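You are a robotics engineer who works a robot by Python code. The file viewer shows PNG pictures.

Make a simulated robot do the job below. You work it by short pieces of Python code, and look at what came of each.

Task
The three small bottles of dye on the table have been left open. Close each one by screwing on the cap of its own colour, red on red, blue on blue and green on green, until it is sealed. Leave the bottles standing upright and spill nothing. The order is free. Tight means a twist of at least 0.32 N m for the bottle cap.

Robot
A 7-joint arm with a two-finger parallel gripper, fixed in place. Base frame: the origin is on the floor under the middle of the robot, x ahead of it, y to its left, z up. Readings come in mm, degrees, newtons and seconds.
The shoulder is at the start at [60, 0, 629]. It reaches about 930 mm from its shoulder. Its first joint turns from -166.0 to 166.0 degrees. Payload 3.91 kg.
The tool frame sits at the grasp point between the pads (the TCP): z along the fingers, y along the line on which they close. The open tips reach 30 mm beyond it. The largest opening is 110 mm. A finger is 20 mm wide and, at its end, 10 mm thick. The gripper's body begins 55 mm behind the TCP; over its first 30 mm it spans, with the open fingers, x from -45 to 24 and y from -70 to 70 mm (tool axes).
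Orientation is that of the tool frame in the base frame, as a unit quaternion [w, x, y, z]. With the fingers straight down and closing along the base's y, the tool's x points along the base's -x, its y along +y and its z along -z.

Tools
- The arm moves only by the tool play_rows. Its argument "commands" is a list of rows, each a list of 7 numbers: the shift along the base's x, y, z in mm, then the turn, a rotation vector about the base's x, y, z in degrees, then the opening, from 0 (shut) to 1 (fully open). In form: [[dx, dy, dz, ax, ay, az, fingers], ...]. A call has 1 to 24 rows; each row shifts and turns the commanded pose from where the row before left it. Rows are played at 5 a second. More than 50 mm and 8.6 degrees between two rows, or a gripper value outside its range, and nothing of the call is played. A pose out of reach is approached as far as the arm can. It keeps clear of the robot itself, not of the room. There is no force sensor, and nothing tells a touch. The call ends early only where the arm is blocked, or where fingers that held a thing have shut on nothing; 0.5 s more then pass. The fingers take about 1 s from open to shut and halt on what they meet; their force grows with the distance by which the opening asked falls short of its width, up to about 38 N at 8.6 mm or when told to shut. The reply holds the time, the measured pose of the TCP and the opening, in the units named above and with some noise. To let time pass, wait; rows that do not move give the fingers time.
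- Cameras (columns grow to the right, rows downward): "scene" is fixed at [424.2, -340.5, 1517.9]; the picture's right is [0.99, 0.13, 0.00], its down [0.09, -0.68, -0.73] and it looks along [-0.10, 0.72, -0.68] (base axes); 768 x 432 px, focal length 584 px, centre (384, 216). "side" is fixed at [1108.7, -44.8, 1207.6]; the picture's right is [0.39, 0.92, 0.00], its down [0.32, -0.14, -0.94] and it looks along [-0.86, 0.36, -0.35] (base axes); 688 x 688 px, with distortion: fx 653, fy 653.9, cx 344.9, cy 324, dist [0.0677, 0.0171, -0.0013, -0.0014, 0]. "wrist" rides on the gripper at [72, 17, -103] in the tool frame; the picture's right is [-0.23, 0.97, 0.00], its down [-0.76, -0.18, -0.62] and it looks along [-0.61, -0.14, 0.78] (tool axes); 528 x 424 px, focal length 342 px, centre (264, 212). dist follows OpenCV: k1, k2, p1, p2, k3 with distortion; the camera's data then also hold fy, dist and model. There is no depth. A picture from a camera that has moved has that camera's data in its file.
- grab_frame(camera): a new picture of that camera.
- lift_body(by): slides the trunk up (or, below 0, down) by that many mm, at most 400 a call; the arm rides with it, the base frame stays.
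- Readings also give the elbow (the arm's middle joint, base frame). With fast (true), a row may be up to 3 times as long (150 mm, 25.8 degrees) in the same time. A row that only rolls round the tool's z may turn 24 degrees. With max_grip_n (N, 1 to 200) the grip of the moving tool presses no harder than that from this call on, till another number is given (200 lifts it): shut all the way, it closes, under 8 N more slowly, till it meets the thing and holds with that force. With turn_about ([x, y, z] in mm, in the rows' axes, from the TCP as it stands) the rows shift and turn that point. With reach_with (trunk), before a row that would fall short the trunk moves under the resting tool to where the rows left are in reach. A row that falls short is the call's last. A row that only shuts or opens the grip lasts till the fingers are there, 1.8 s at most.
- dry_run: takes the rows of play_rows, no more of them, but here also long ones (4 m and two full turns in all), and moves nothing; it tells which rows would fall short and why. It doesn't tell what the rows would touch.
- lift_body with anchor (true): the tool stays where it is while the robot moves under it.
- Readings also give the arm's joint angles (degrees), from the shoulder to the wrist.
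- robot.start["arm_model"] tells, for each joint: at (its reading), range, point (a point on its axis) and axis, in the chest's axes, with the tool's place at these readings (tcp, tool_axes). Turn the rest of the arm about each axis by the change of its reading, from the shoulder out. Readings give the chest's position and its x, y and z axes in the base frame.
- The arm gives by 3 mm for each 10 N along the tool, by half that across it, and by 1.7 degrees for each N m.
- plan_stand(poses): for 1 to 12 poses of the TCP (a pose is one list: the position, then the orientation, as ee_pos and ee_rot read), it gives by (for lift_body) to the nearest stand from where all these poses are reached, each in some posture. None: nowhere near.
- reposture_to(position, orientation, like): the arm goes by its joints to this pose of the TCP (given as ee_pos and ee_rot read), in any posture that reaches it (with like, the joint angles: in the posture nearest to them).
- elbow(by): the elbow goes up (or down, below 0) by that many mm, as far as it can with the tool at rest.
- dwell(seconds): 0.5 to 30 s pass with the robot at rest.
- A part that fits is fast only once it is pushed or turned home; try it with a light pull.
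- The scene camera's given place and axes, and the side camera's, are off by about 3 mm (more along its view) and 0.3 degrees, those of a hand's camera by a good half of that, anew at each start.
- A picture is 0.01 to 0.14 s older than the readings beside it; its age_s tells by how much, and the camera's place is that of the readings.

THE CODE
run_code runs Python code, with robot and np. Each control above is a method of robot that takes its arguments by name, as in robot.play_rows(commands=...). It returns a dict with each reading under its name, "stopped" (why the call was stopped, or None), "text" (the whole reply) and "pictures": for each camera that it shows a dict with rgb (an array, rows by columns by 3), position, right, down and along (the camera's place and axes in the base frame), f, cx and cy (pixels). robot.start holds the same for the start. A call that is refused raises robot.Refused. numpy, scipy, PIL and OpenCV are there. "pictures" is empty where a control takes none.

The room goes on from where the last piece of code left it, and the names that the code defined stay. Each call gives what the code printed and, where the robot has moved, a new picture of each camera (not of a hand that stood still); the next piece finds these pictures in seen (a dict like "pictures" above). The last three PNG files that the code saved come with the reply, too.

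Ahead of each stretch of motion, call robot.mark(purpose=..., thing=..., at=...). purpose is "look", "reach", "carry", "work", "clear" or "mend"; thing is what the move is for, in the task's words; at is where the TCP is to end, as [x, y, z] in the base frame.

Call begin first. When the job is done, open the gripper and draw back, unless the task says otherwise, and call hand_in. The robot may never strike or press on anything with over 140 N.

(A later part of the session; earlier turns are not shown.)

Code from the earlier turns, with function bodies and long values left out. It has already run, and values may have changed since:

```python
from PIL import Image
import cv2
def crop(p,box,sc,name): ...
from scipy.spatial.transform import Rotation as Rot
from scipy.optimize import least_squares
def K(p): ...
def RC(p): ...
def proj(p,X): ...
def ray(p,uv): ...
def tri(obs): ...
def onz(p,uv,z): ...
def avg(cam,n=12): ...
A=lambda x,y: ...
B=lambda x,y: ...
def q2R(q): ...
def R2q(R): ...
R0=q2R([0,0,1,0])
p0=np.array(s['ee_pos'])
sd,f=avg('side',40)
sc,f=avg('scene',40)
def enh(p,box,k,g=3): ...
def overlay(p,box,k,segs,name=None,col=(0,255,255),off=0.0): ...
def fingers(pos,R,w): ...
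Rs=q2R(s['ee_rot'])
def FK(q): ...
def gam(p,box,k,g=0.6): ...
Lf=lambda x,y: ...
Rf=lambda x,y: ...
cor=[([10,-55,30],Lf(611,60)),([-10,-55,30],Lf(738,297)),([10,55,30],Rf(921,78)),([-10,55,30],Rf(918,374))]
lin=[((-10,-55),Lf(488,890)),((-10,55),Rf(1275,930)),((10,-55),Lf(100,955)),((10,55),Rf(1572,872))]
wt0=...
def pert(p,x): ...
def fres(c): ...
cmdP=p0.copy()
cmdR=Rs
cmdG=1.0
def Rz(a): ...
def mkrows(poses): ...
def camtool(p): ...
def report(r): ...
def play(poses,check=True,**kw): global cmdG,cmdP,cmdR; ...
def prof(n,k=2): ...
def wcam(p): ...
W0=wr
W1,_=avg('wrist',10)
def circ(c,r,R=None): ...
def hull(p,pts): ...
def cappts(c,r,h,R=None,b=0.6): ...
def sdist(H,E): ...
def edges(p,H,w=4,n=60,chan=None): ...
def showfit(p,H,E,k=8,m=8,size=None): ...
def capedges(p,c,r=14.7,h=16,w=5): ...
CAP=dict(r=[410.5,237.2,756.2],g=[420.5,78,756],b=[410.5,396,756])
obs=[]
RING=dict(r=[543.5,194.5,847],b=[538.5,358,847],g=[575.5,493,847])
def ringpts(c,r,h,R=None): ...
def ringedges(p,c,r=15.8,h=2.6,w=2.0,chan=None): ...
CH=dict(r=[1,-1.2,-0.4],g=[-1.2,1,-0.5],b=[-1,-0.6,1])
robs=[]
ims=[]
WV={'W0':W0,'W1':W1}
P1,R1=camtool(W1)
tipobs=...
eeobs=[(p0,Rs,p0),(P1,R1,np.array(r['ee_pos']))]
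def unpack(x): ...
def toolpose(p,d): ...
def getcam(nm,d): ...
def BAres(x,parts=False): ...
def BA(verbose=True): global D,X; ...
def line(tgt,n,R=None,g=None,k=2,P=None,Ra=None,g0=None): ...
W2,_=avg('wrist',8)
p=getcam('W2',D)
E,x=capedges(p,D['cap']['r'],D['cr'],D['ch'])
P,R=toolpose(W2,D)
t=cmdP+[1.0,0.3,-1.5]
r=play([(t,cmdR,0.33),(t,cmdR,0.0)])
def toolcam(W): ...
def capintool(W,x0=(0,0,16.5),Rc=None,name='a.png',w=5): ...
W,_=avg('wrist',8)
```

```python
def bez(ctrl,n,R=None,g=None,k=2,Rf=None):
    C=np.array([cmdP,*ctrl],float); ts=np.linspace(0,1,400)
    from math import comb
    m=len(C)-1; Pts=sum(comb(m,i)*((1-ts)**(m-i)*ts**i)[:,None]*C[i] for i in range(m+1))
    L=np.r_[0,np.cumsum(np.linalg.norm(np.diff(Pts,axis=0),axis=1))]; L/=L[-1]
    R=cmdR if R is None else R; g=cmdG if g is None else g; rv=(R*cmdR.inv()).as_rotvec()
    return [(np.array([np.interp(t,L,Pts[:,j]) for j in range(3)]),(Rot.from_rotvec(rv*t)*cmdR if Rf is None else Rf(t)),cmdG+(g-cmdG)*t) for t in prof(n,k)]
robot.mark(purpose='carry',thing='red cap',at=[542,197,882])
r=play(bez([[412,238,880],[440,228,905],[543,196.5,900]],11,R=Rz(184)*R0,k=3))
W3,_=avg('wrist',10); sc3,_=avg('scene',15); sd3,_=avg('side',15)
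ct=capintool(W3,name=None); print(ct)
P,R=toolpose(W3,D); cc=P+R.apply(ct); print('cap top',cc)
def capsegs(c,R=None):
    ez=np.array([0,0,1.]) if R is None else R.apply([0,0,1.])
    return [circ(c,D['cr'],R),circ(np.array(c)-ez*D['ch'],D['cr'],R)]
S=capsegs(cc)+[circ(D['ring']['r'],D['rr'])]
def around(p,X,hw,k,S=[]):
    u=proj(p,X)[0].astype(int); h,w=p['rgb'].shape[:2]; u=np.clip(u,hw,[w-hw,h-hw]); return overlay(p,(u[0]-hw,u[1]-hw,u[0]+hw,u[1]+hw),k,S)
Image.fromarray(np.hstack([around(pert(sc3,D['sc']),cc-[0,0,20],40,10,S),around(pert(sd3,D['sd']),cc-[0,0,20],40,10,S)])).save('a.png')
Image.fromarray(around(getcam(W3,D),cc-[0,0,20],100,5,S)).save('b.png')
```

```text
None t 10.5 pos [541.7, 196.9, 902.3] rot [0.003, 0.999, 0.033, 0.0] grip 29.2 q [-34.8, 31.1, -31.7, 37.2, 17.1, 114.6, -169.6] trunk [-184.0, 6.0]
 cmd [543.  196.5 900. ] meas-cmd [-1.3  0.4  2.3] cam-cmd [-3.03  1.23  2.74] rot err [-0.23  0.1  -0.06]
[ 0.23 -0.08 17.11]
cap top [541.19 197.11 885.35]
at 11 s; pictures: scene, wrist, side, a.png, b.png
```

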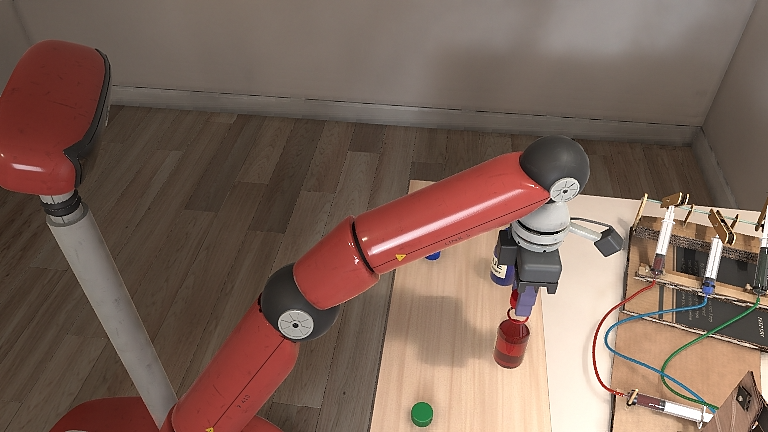

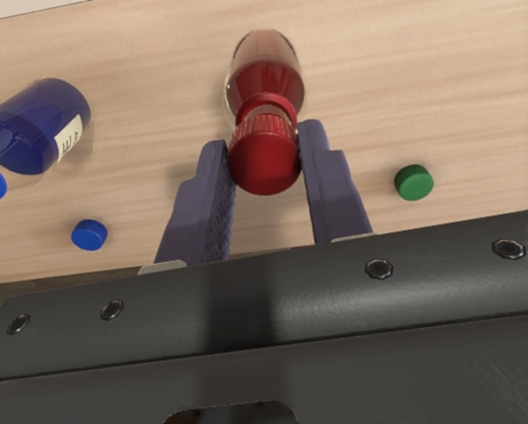

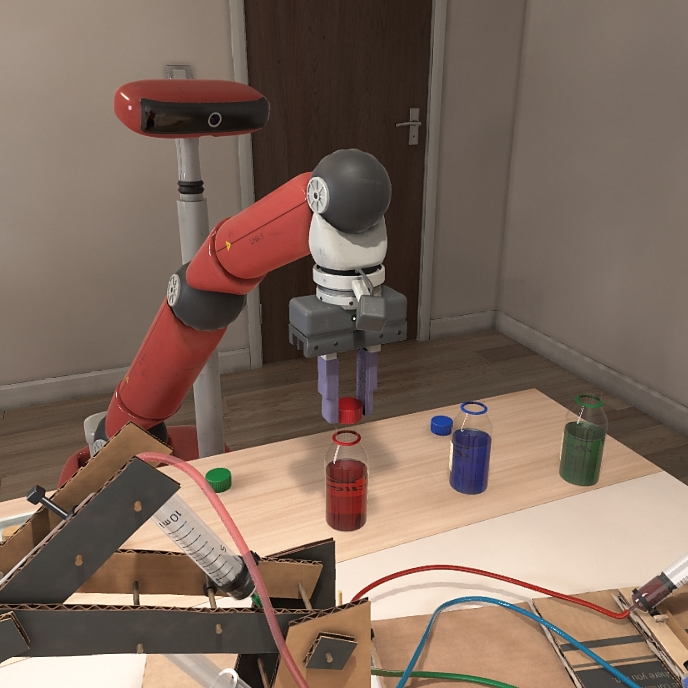

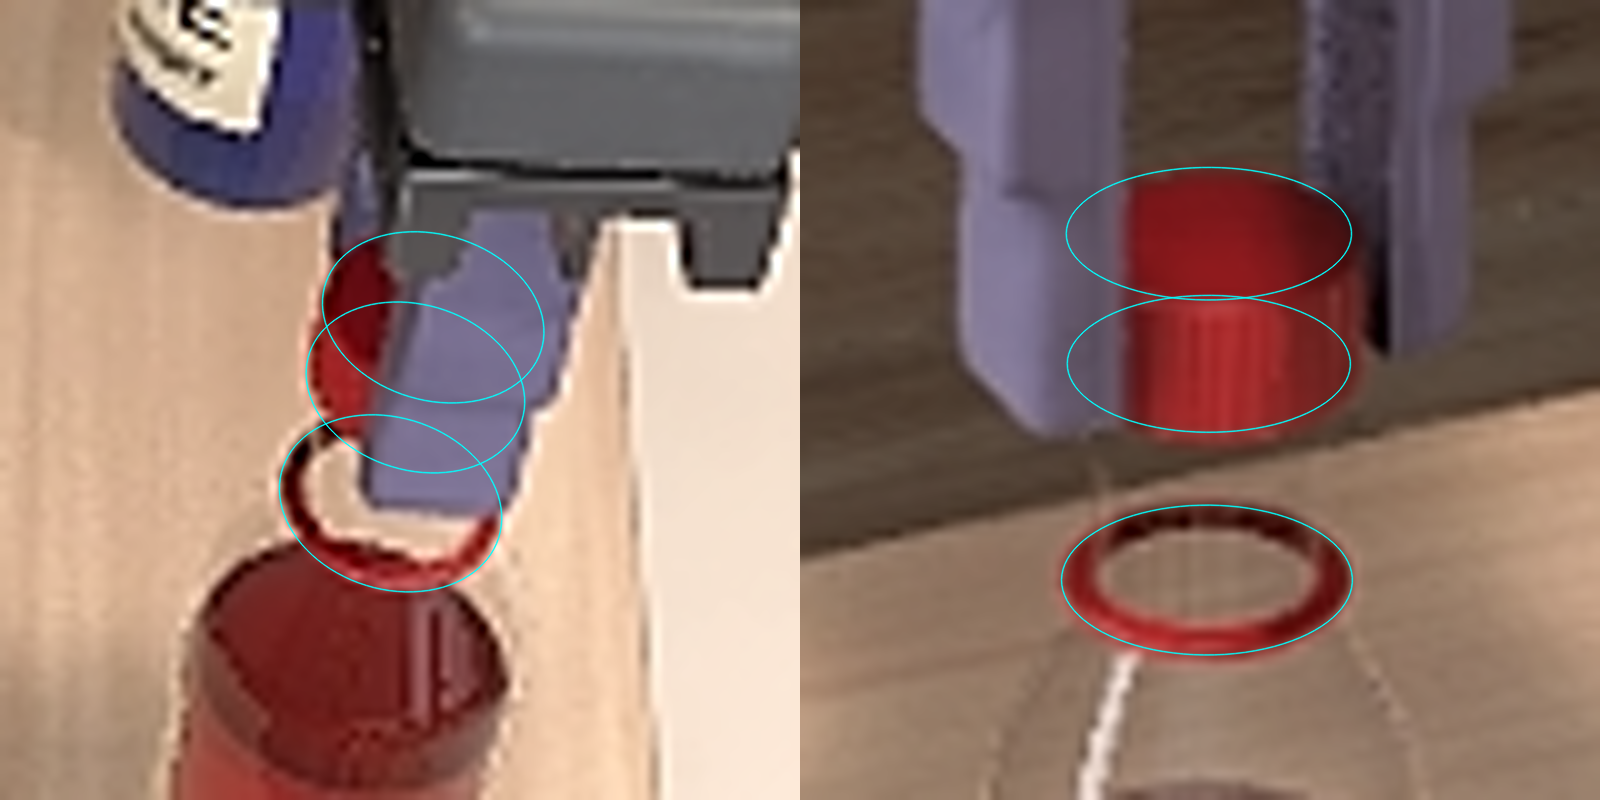

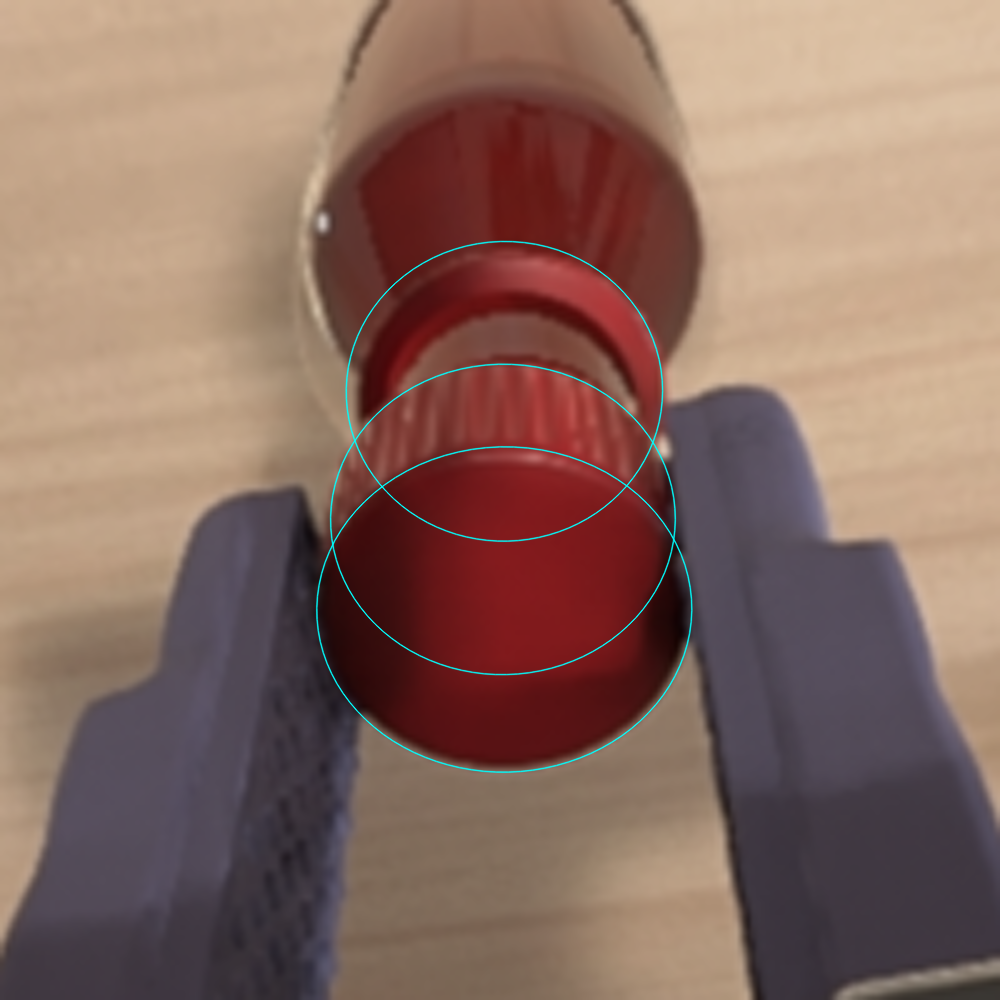

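```python
WV['W3']=W3; P,R=camtool(W3); eeobs.append((P,R,np.array(r['ee_pos'])))
p=getcam('W3',D)
for c in 'gb':
    E,x=capedges(p,D['cap'][c],D['cr'],D['ch']); obs.append(('W3',c,E))
c0=cmdP.copy()
r=play([(c0+[-0.1,-1.0,-3],cmdR,0),(c0+[-0.1,-1.2,-8],cmdR,0),(c0+[-0.1,-1.2,-13],cmdR,0),(c0+[-0.1,-1.2,-17],cmdR,0),(c0+[-0.1,-1.2,-19],cmdR,0)])
def look(c,ring=None,ct_=None,S_on=True):
    global Wn,scn,sdn
    Wn,_=avg('wrist',8); scn,_=avg('scene',12); sdn,_=avg('side',12)
    ring=D['ring'][c] if ring is None else ring
    S=[circ(ring,D['rr'])]
    if ct_ is not False:
        ct=capintool(Wn,name=None) if ct_ is None else ct_; P,R=toolpose(Wn,D); cc=P+R.apply(ct); print('cap in tool',ct,'cap top',cc); S+=capsegs(cc)
    if not S_on: S=[]
    Image.fromarray(np.hstack([around(pert(scn,D['sc']),ring-[0,0,40],50,8,S),cv2.resize(around(pert(sdn,D['sd']),ring-[0,0,40],66,6,S),(800,800))])).save('a.png')
    Image.fromarray(around(getcam(Wn,D),ring,110,4,S)).save('b.png')
look('r')
```

```text
None t 11.7 pos [541.1, 194.9, 885.8] rot [0.003, 0.999, 0.033, 0.002] grip 29.2 q [-37.2, 28.3, -31.8, 45.6, 15.2, 109.0, -170.1] trunk [-184.0, 6.0]
 cmd [542.9 195.3 881. ] meas-cmd [-1.8 -0.4  4.8] cam-cmd [-2.89  0.68  4.46] rot err [-0.1   0.02 -0.08]
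cap in tool [ 0.69 -0.03 16.48] cap top [541.72 195.38 868.71]
at 12 s; pictures: scene, wrist, side, a.png, b.png
```

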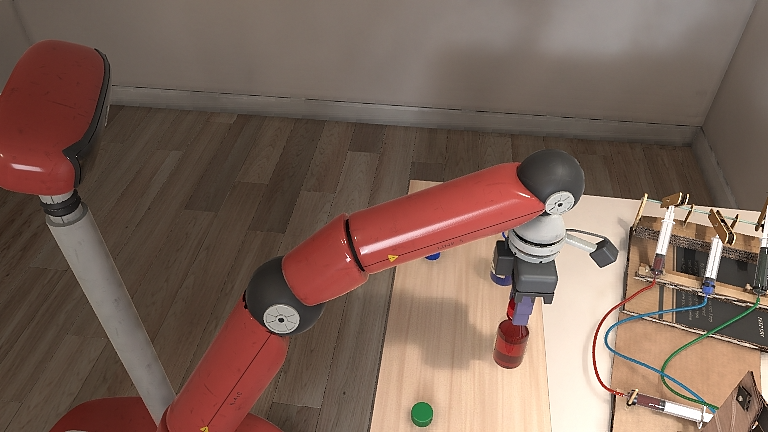

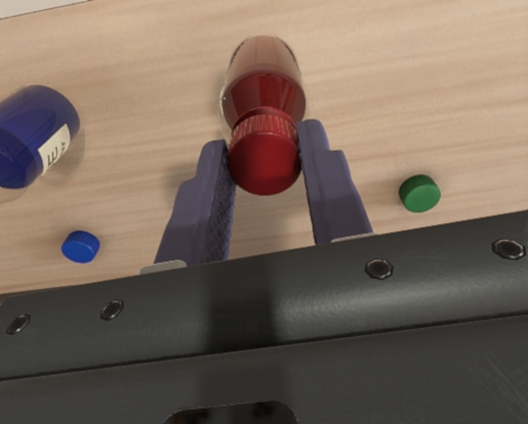

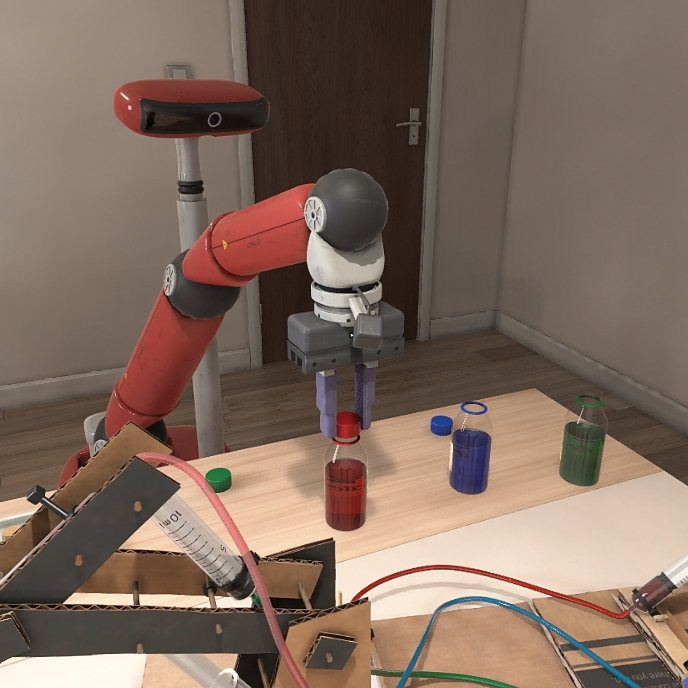

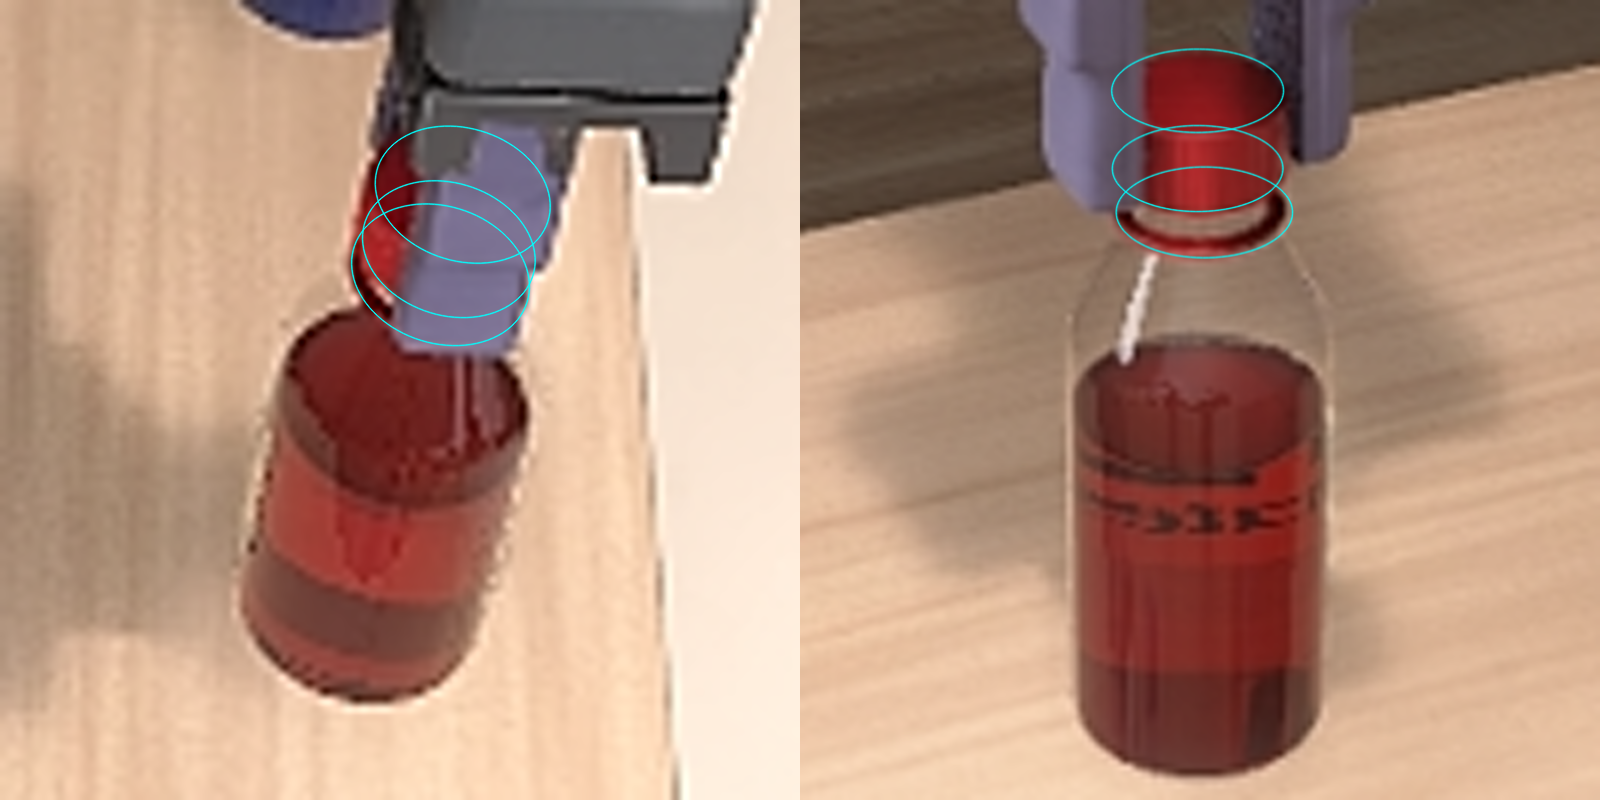

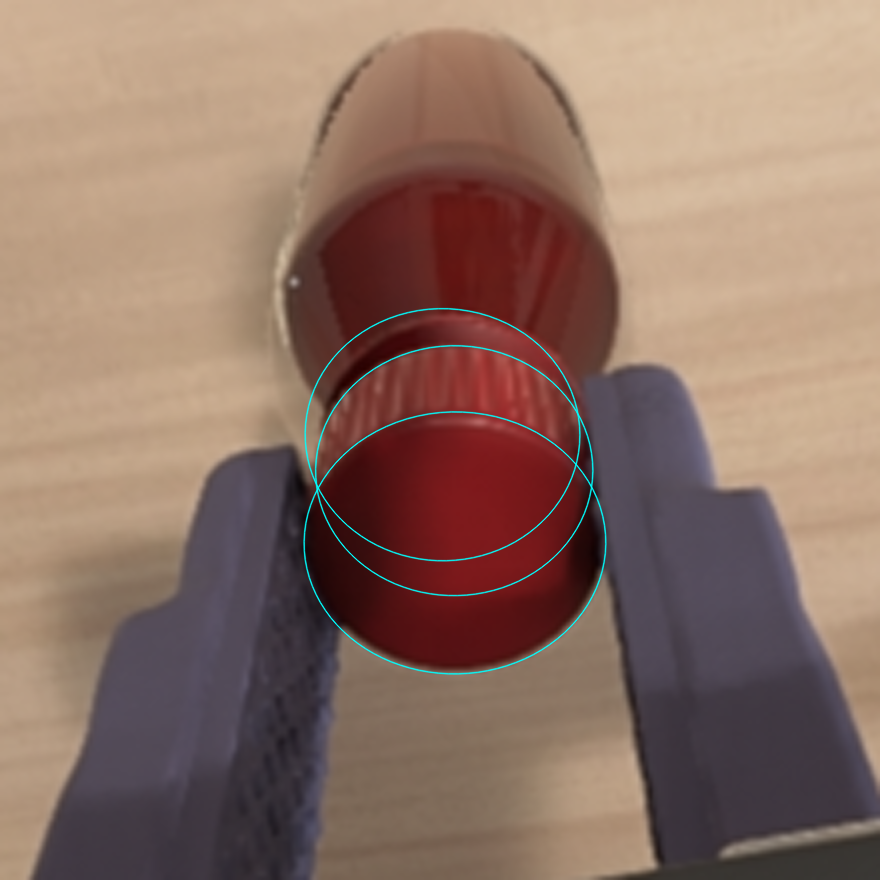

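```python
robot.mark(purpose='work',thing='red cap',at=[542,196,879])
Wseat,scseat,sdseat=Wn,scn,sdn
def turn(a,n,dz=0,k=1,g=0):
    return [(cmdP+np.array([0,0,dz*t]),Rz(-a*t)*cmdR,g) for t in prof(n,k)]
r=play(turn(130,8,-2.0))
look('r')
```

```text
None t 13.7 pos [540.6, 193.6, 883.5] rot [-0.001, -0.454, 0.891, 0.0] grip 29.2 q [-44.4, 31.7, -50.7, 45.5, 26.0, 111.0, -45.8] trunk [-184.0, 6.0]
 cmd [542.9 195.3 879. ] meas-cmd [-2.3 -1.7  4.5] cam-cmd [0.81 0.21 5.87] rot err [-0.01 -0.01  0.12]
cap in tool [ 0.59 -0.08 16.69] cap top [542.28 194.6  867.89]
at 14 s; pictures: scene, wrist, side, a.png, b.png
```

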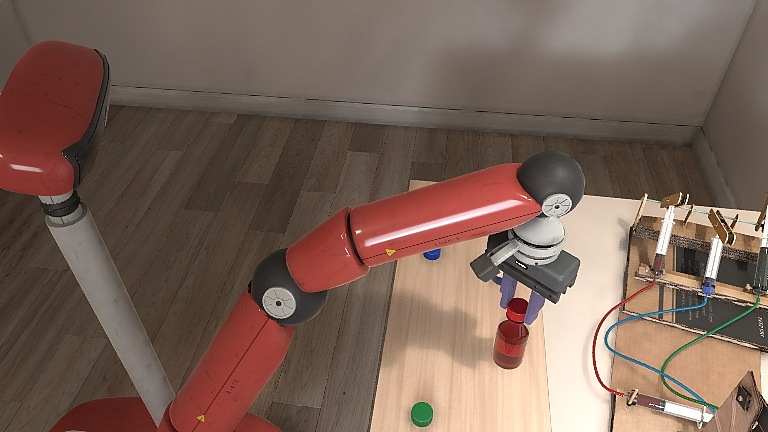

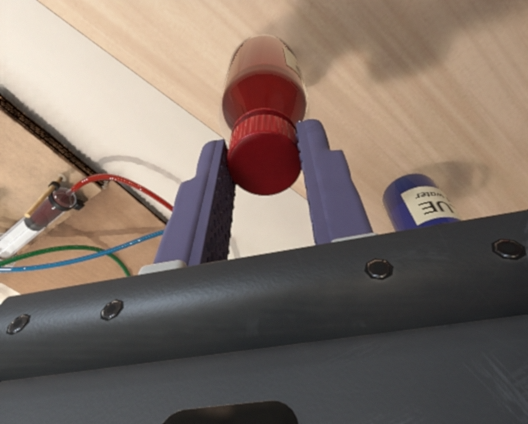

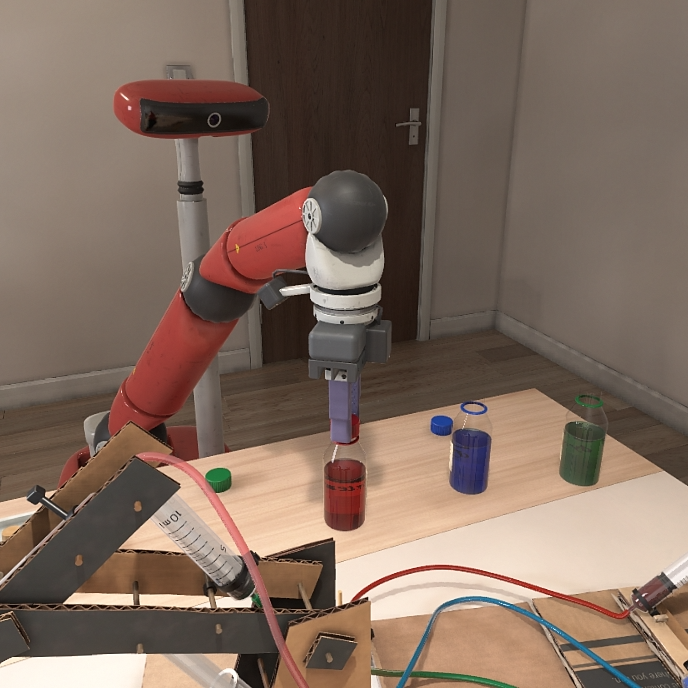

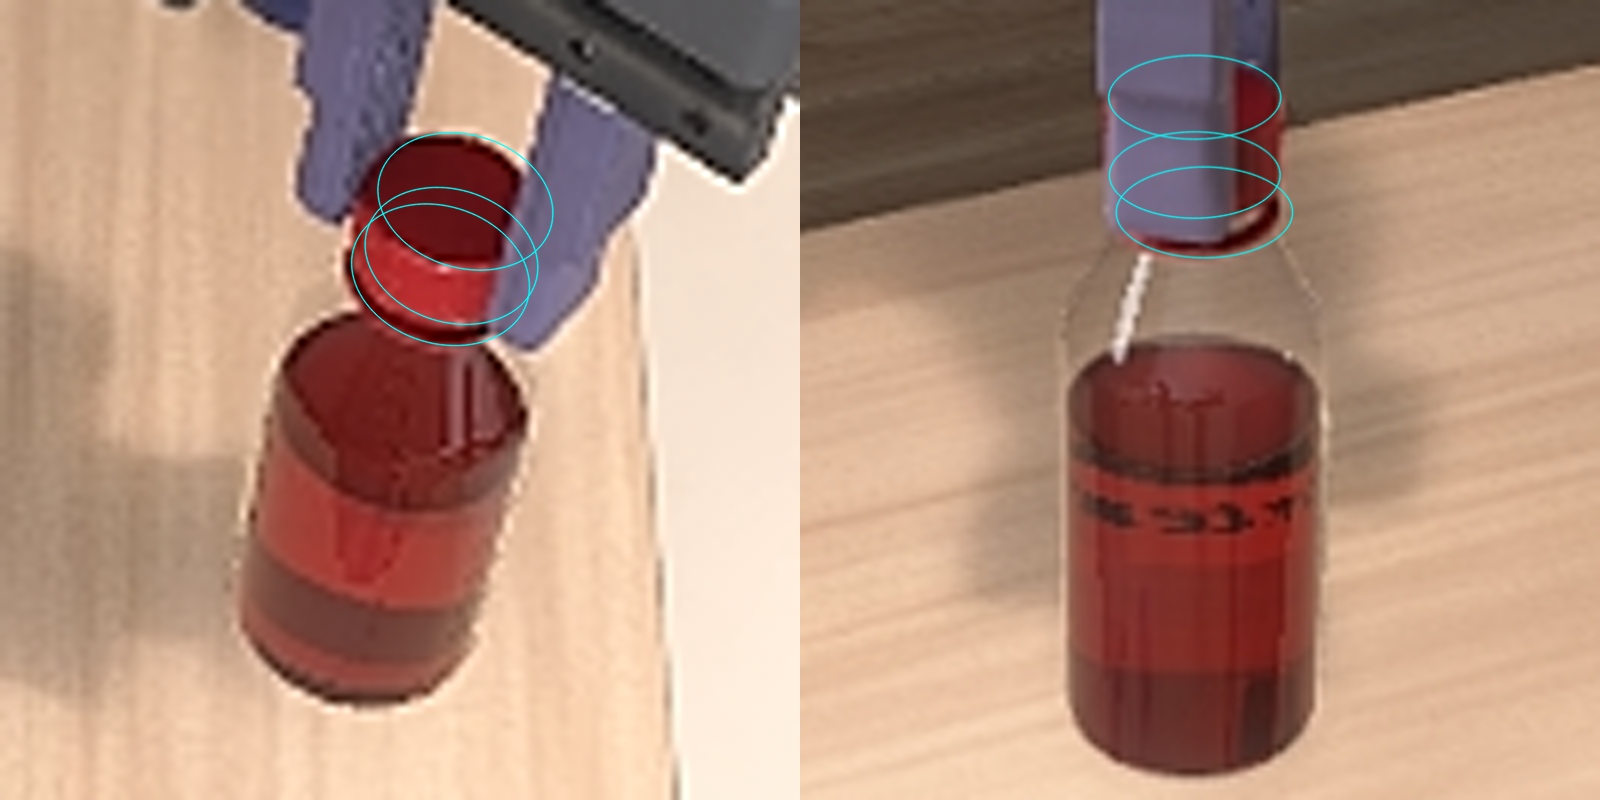

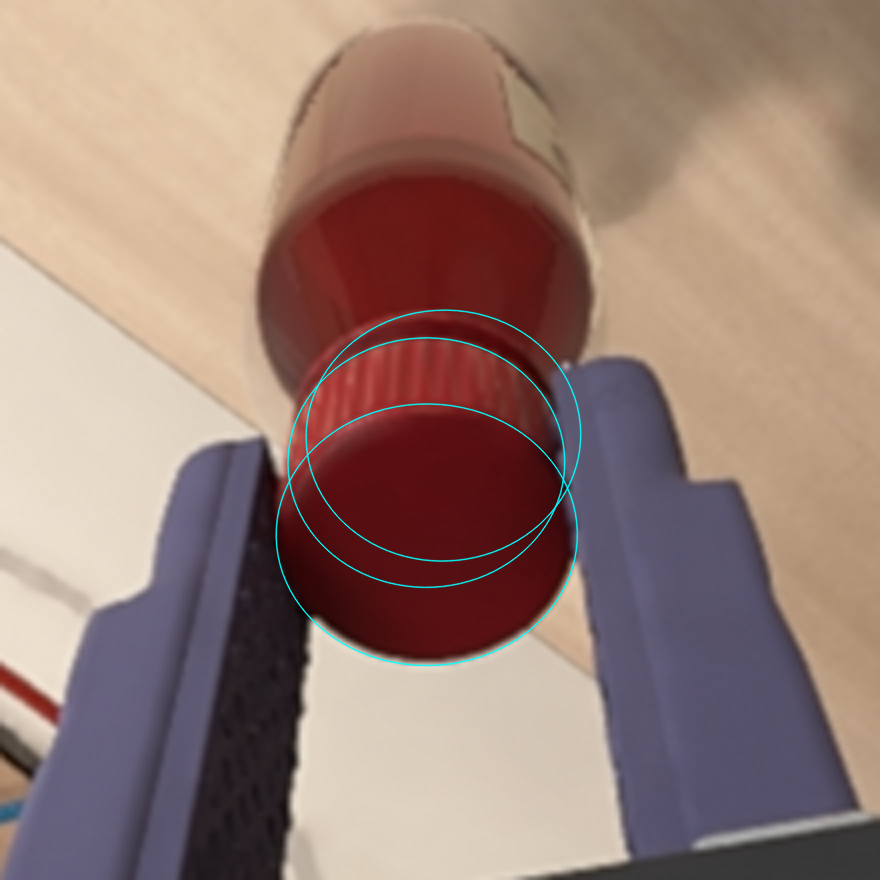

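```python
def unwrap(p,c,r=23.8,z0=745,z1=805,k=4):
    az=np.radians(np.arange(0,360,1/k)); zz=np.linspace(z1,z0,120)
    Pn=np.stack([np.cos(az),np.sin(az)],1)
    X=np.concatenate([np.c_[c[0]+r*Pn[:,0],c[1]+r*Pn[:,1],np.full(len(az),z)] for z in zz])
    uv=(proj(p,X)-0.5).reshape(len(zz),len(az),2).astype(np.float32)
    a=cv2.remap(p['rgb'],uv[...,0],uv[...,1],cv2.INTER_CUBIC)
    vis=((p['position'][:2]-np.array(c[:2]))@Pn.T)>r
    a[:,~vis]=0
    for d in range(0,360,10):
        cv2.line(a,(d*k,0),(d*k,8 if d%30 else 14),(0,255,255),1)
        if d%30==0: cv2.putText(a,str(d),(d*k+2,24),0,0.4,(0,255,255),1)
    return a
cr=D['ring']['r']
Image.fromarray(np.vstack([unwrap(getcam(W3,D),cr+[-.6,-.7,0]),unwrap(getcam(Wseat,D),[541.5,195.4]),unwrap(getcam(Wn,D),[542.3,194.6]),unwrap(pert(sd,D['sd']),cr),unwrap(pert(sdn,D['sd']),cr+[0,-1.5,0]),
 unwrap(pert(sc,D['sc']),D['ring']['b']),unwrap(pert(sd,D['sd']),D['ring']['b']),unwrap(getcam(Wn,D),D['ring']['b']),unwrap(pert(sc,D['sc']),D['ring']['g'])])).save('a.png')
S=[]
for c in 'rbg':
    x=D['ring'][c]; S+=[circ([x[0],x[1],739.5],23.5),circ([x[0],x[1],822],23.5),circ([x[0],x[1],859],12.3)]
overlay(pert(sd,D['sd']),(310,380,620,540),5,S,'b.png');
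```

```text
at 14 s; pictures: a.png, b.png
```

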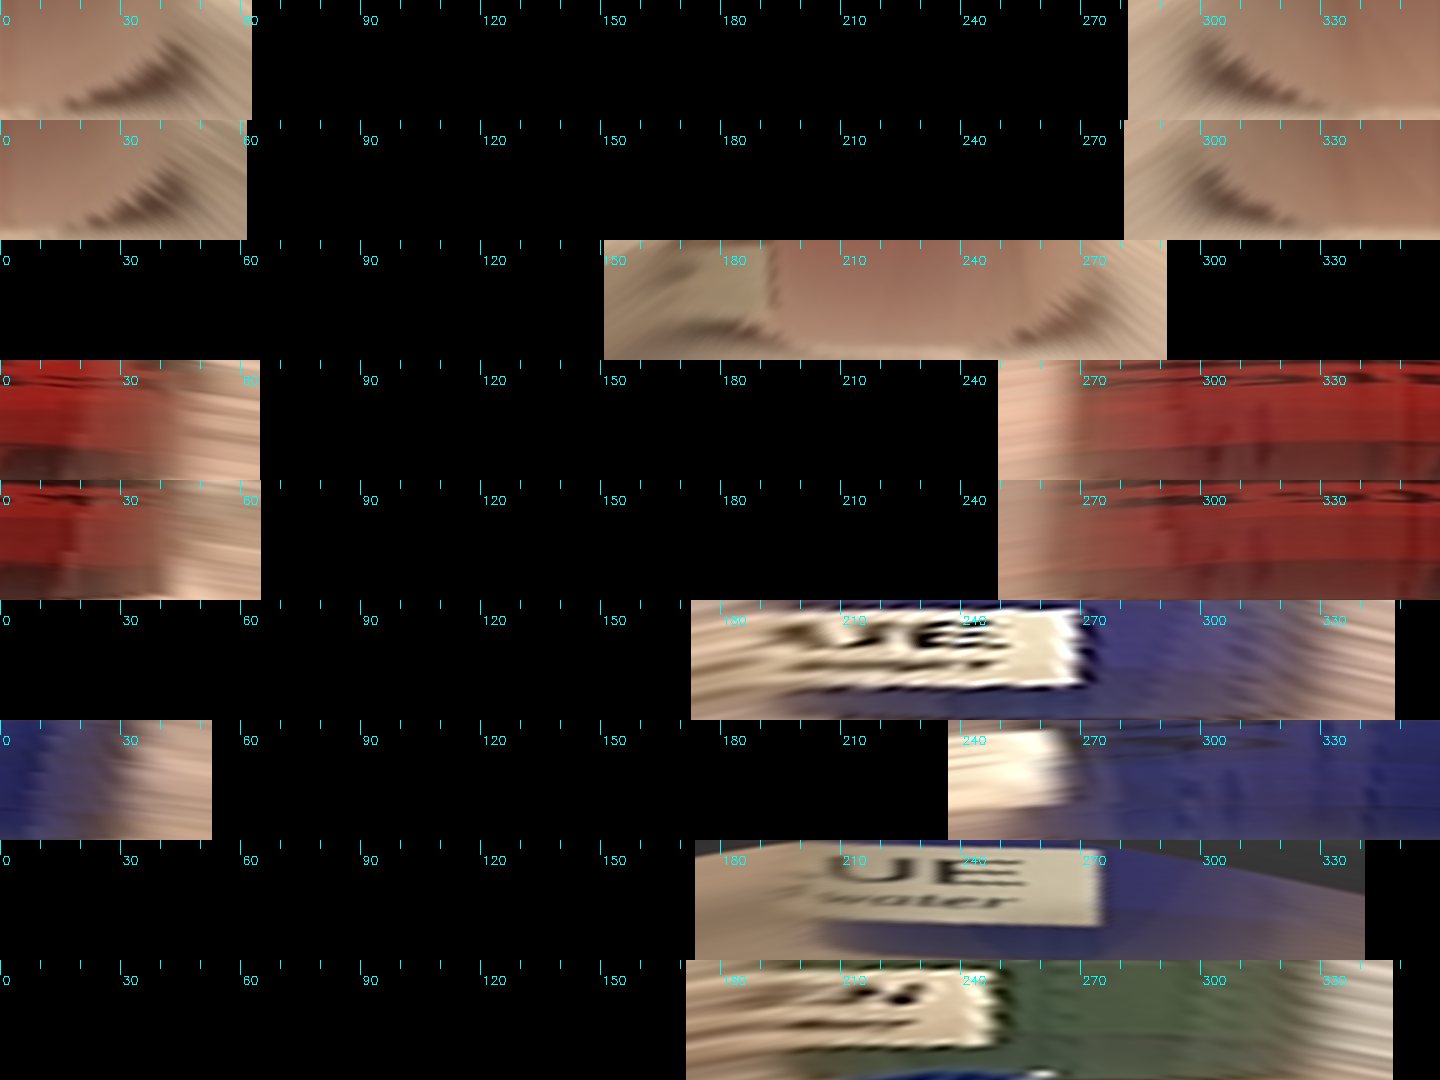

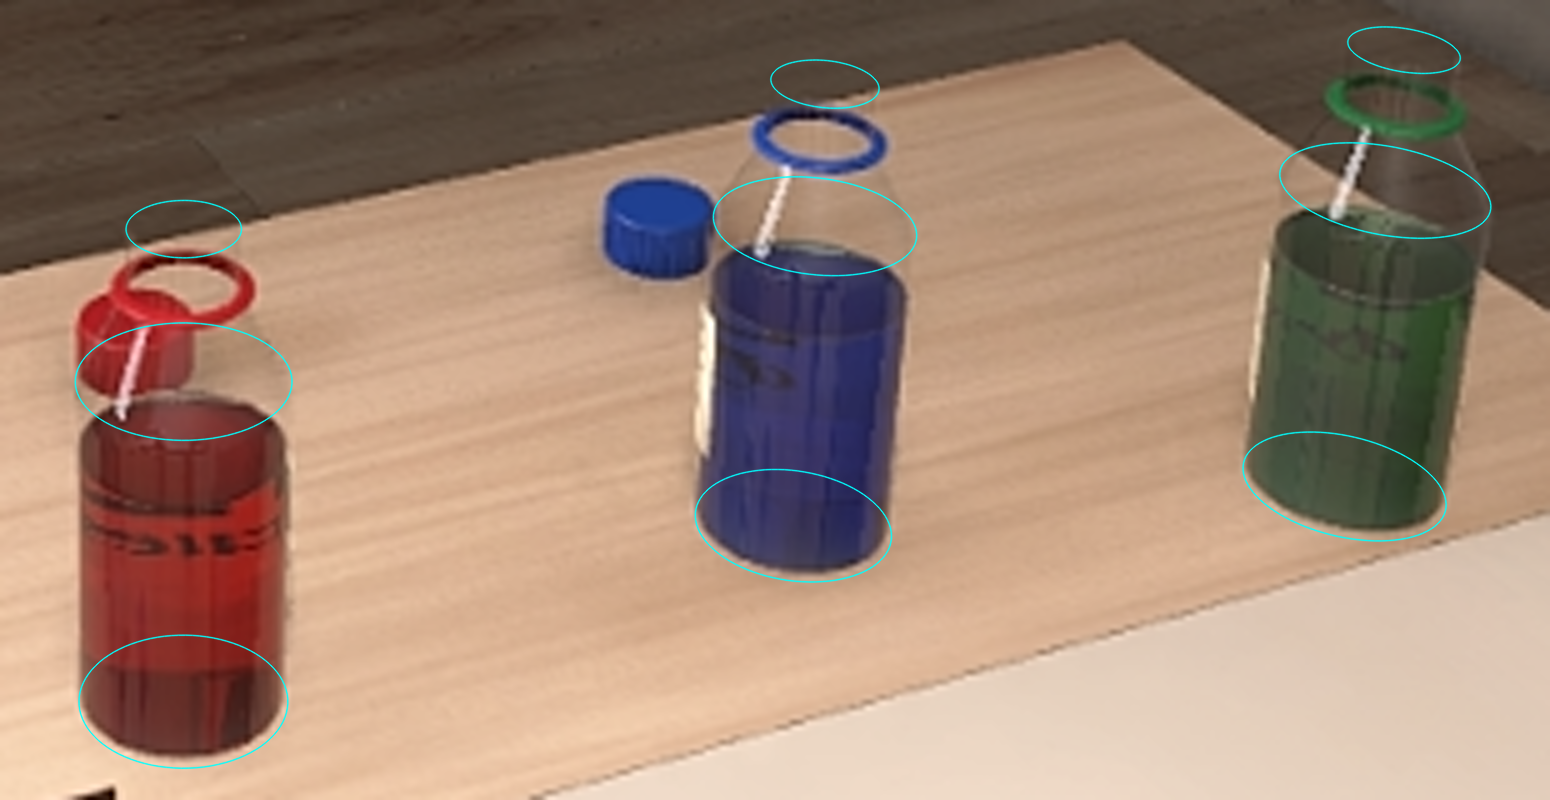

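```python
HIST=[('130',Wn,scn,sdn)]
def lab(hist,name='c.png'):
    rows=[]
    for nm,W,s1,s2 in hist:
        P,R=toolpose(W,D); c=P+R.apply(CT); a=unwrap(getcam(W,D),c)
        cv2.putText(a,nm,(2,110),0,0.6,(255,255,0),1); rows.append(a)
    Image.fromarray(np.vstack(rows)).save(name)
CT=np.array([0.4,-0.1,16.8])
r=play(turn(110,7,-4.0))
look('r'); HIST.append(('240',Wn,scn,sdn)); lab(HIST)
```

```text
None t 15.5 pos [541.8, 193.4, 882.0] rot [0.004, 0.467, 0.884, 0.002] grip 29.2 q [-51.1, 37.4, -72.9, 46.9, 39.7, 113.9, 56.8] trunk [-184.0, 6.0]
 cmd [542.9 195.3 875. ] meas-cmd [-1.1 -1.9  7. ] cam-cmd [-1.34 -4.27  6.94] rot err [-0.25 -0.34  0.45]
cap in tool [ 0.82  0.12 16.25] cap top [541.32 192.9  865.4 ]
at 15 s; pictures: scene, wrist, side, a.png, b.png, c.png
```

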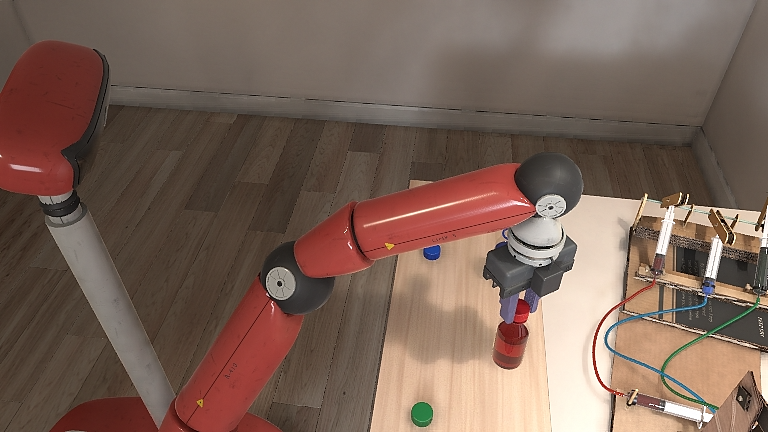

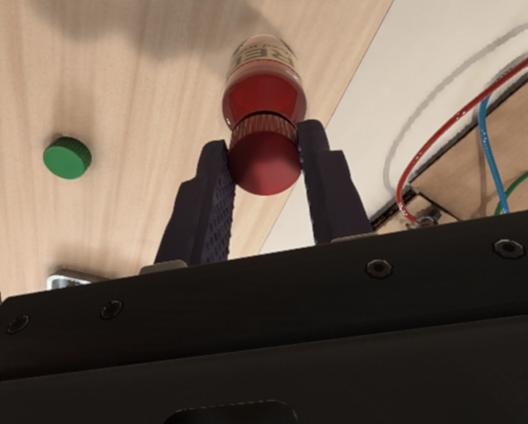

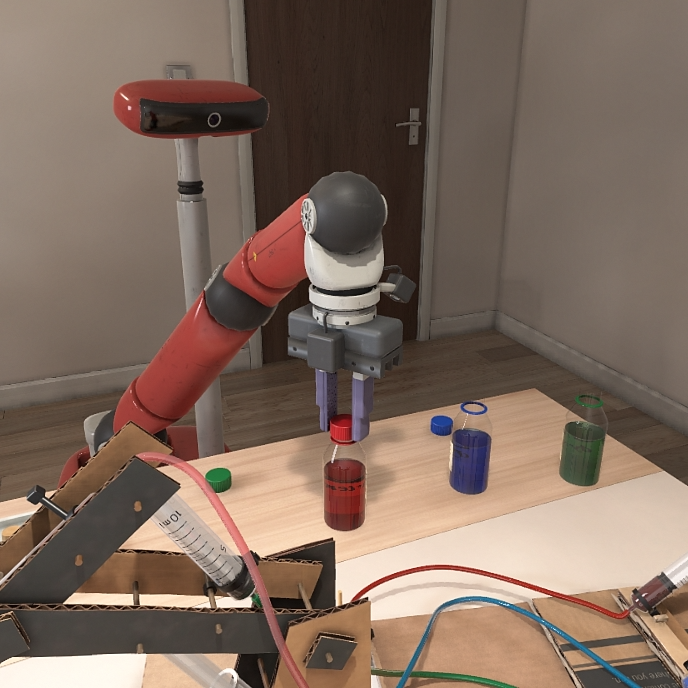

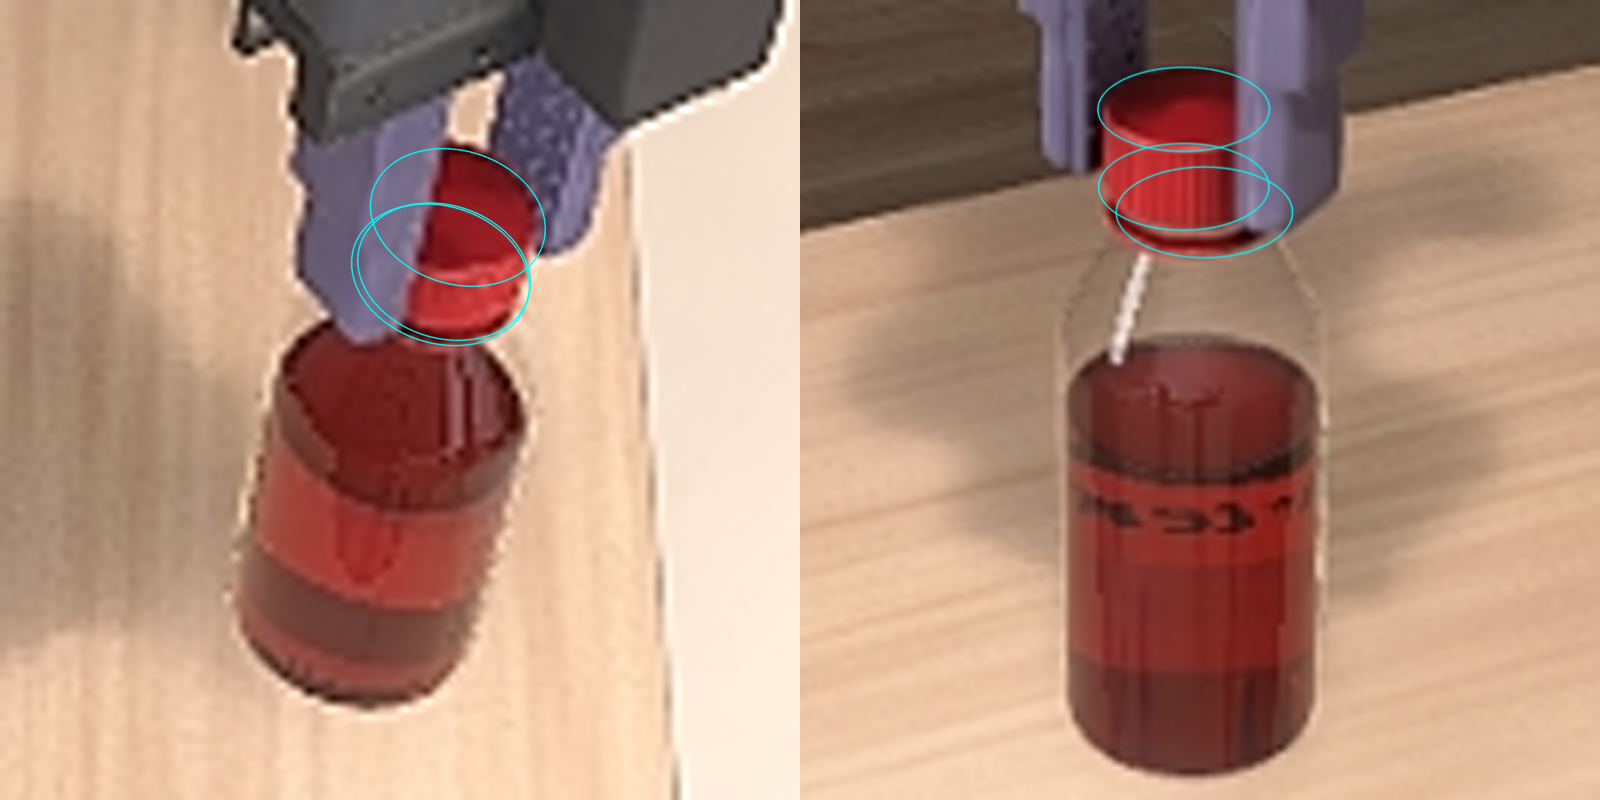

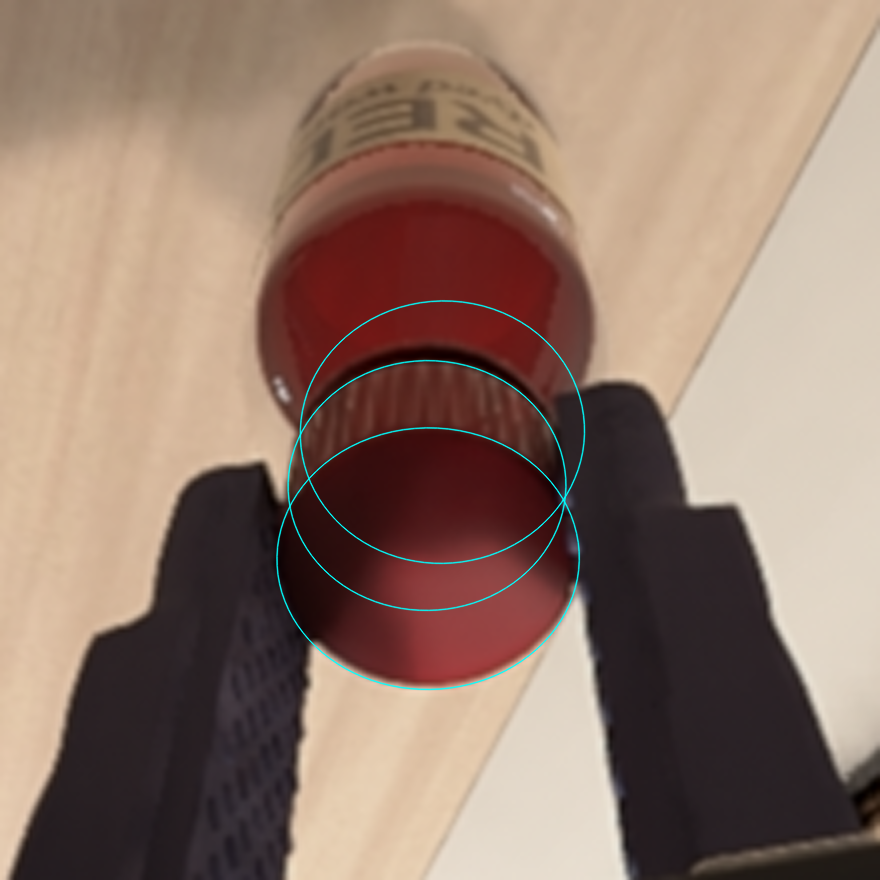

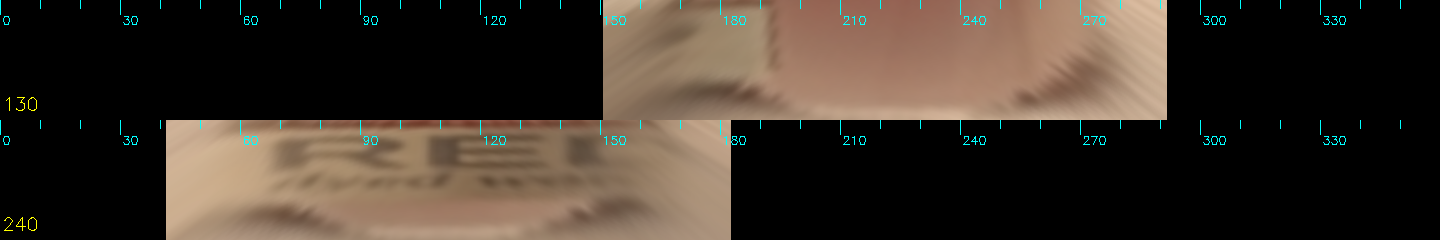

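```python
ps=turn(60,4,-2.5); ps=[(p+np.array([0,1.0,0])*(i+1)/4,R,g) for i,(p,R,g) in enumerate(ps)]
r=play(ps); print(r['text'])
look('r'); HIST.append(('300',Wn,scn,sdn)); lab(HIST)
```

```text
None t 16.6 pos [538.9, 193.6, 882.7] rot [0.004, 0.847, 0.531, 0.002] grip 29.2 q [-51.5, 36.8, -71.8, 47.6, 38.3, 113.4, 117.2] trunk [-184.0, 6.0]
 cmd [542.9 196.3 872.5] meas-cmd [-4.  -2.7 10.2] cam-cmd [-6.09 -3.74 11.42] rot err [-0.29 -0.17  0.28]
time_s: 16.6
ee_pos: [538.9, 193.6, 882.7]
ee_rot: [0.004, 0.847, 0.531, 0.002]
grip_width: 29.2
joint angles: [-51.5, 36.8, -71.8, 47.6, 38.3, 113.4, 117.2]
elbow: [233.8, 160.9, 921.7]
joints allow a turn about the tool's z of: [50.0, -310.0]
trunk travel left (down, up): [-184.0, 6.0]
chest position: [-0.6, 1.2, 628.8]
chest axes: [[1.0, 0.0, 0.0001], [0.0, 1.0, -0.0018], [-0.0001, 0.0018, 1.0]]
cap in tool [ 0.74  0.01 16.42] cap top [538.25 193.71 867.23]
at 17 s; pictures: scene, wrist, side, a.png, b.png, c.png
```

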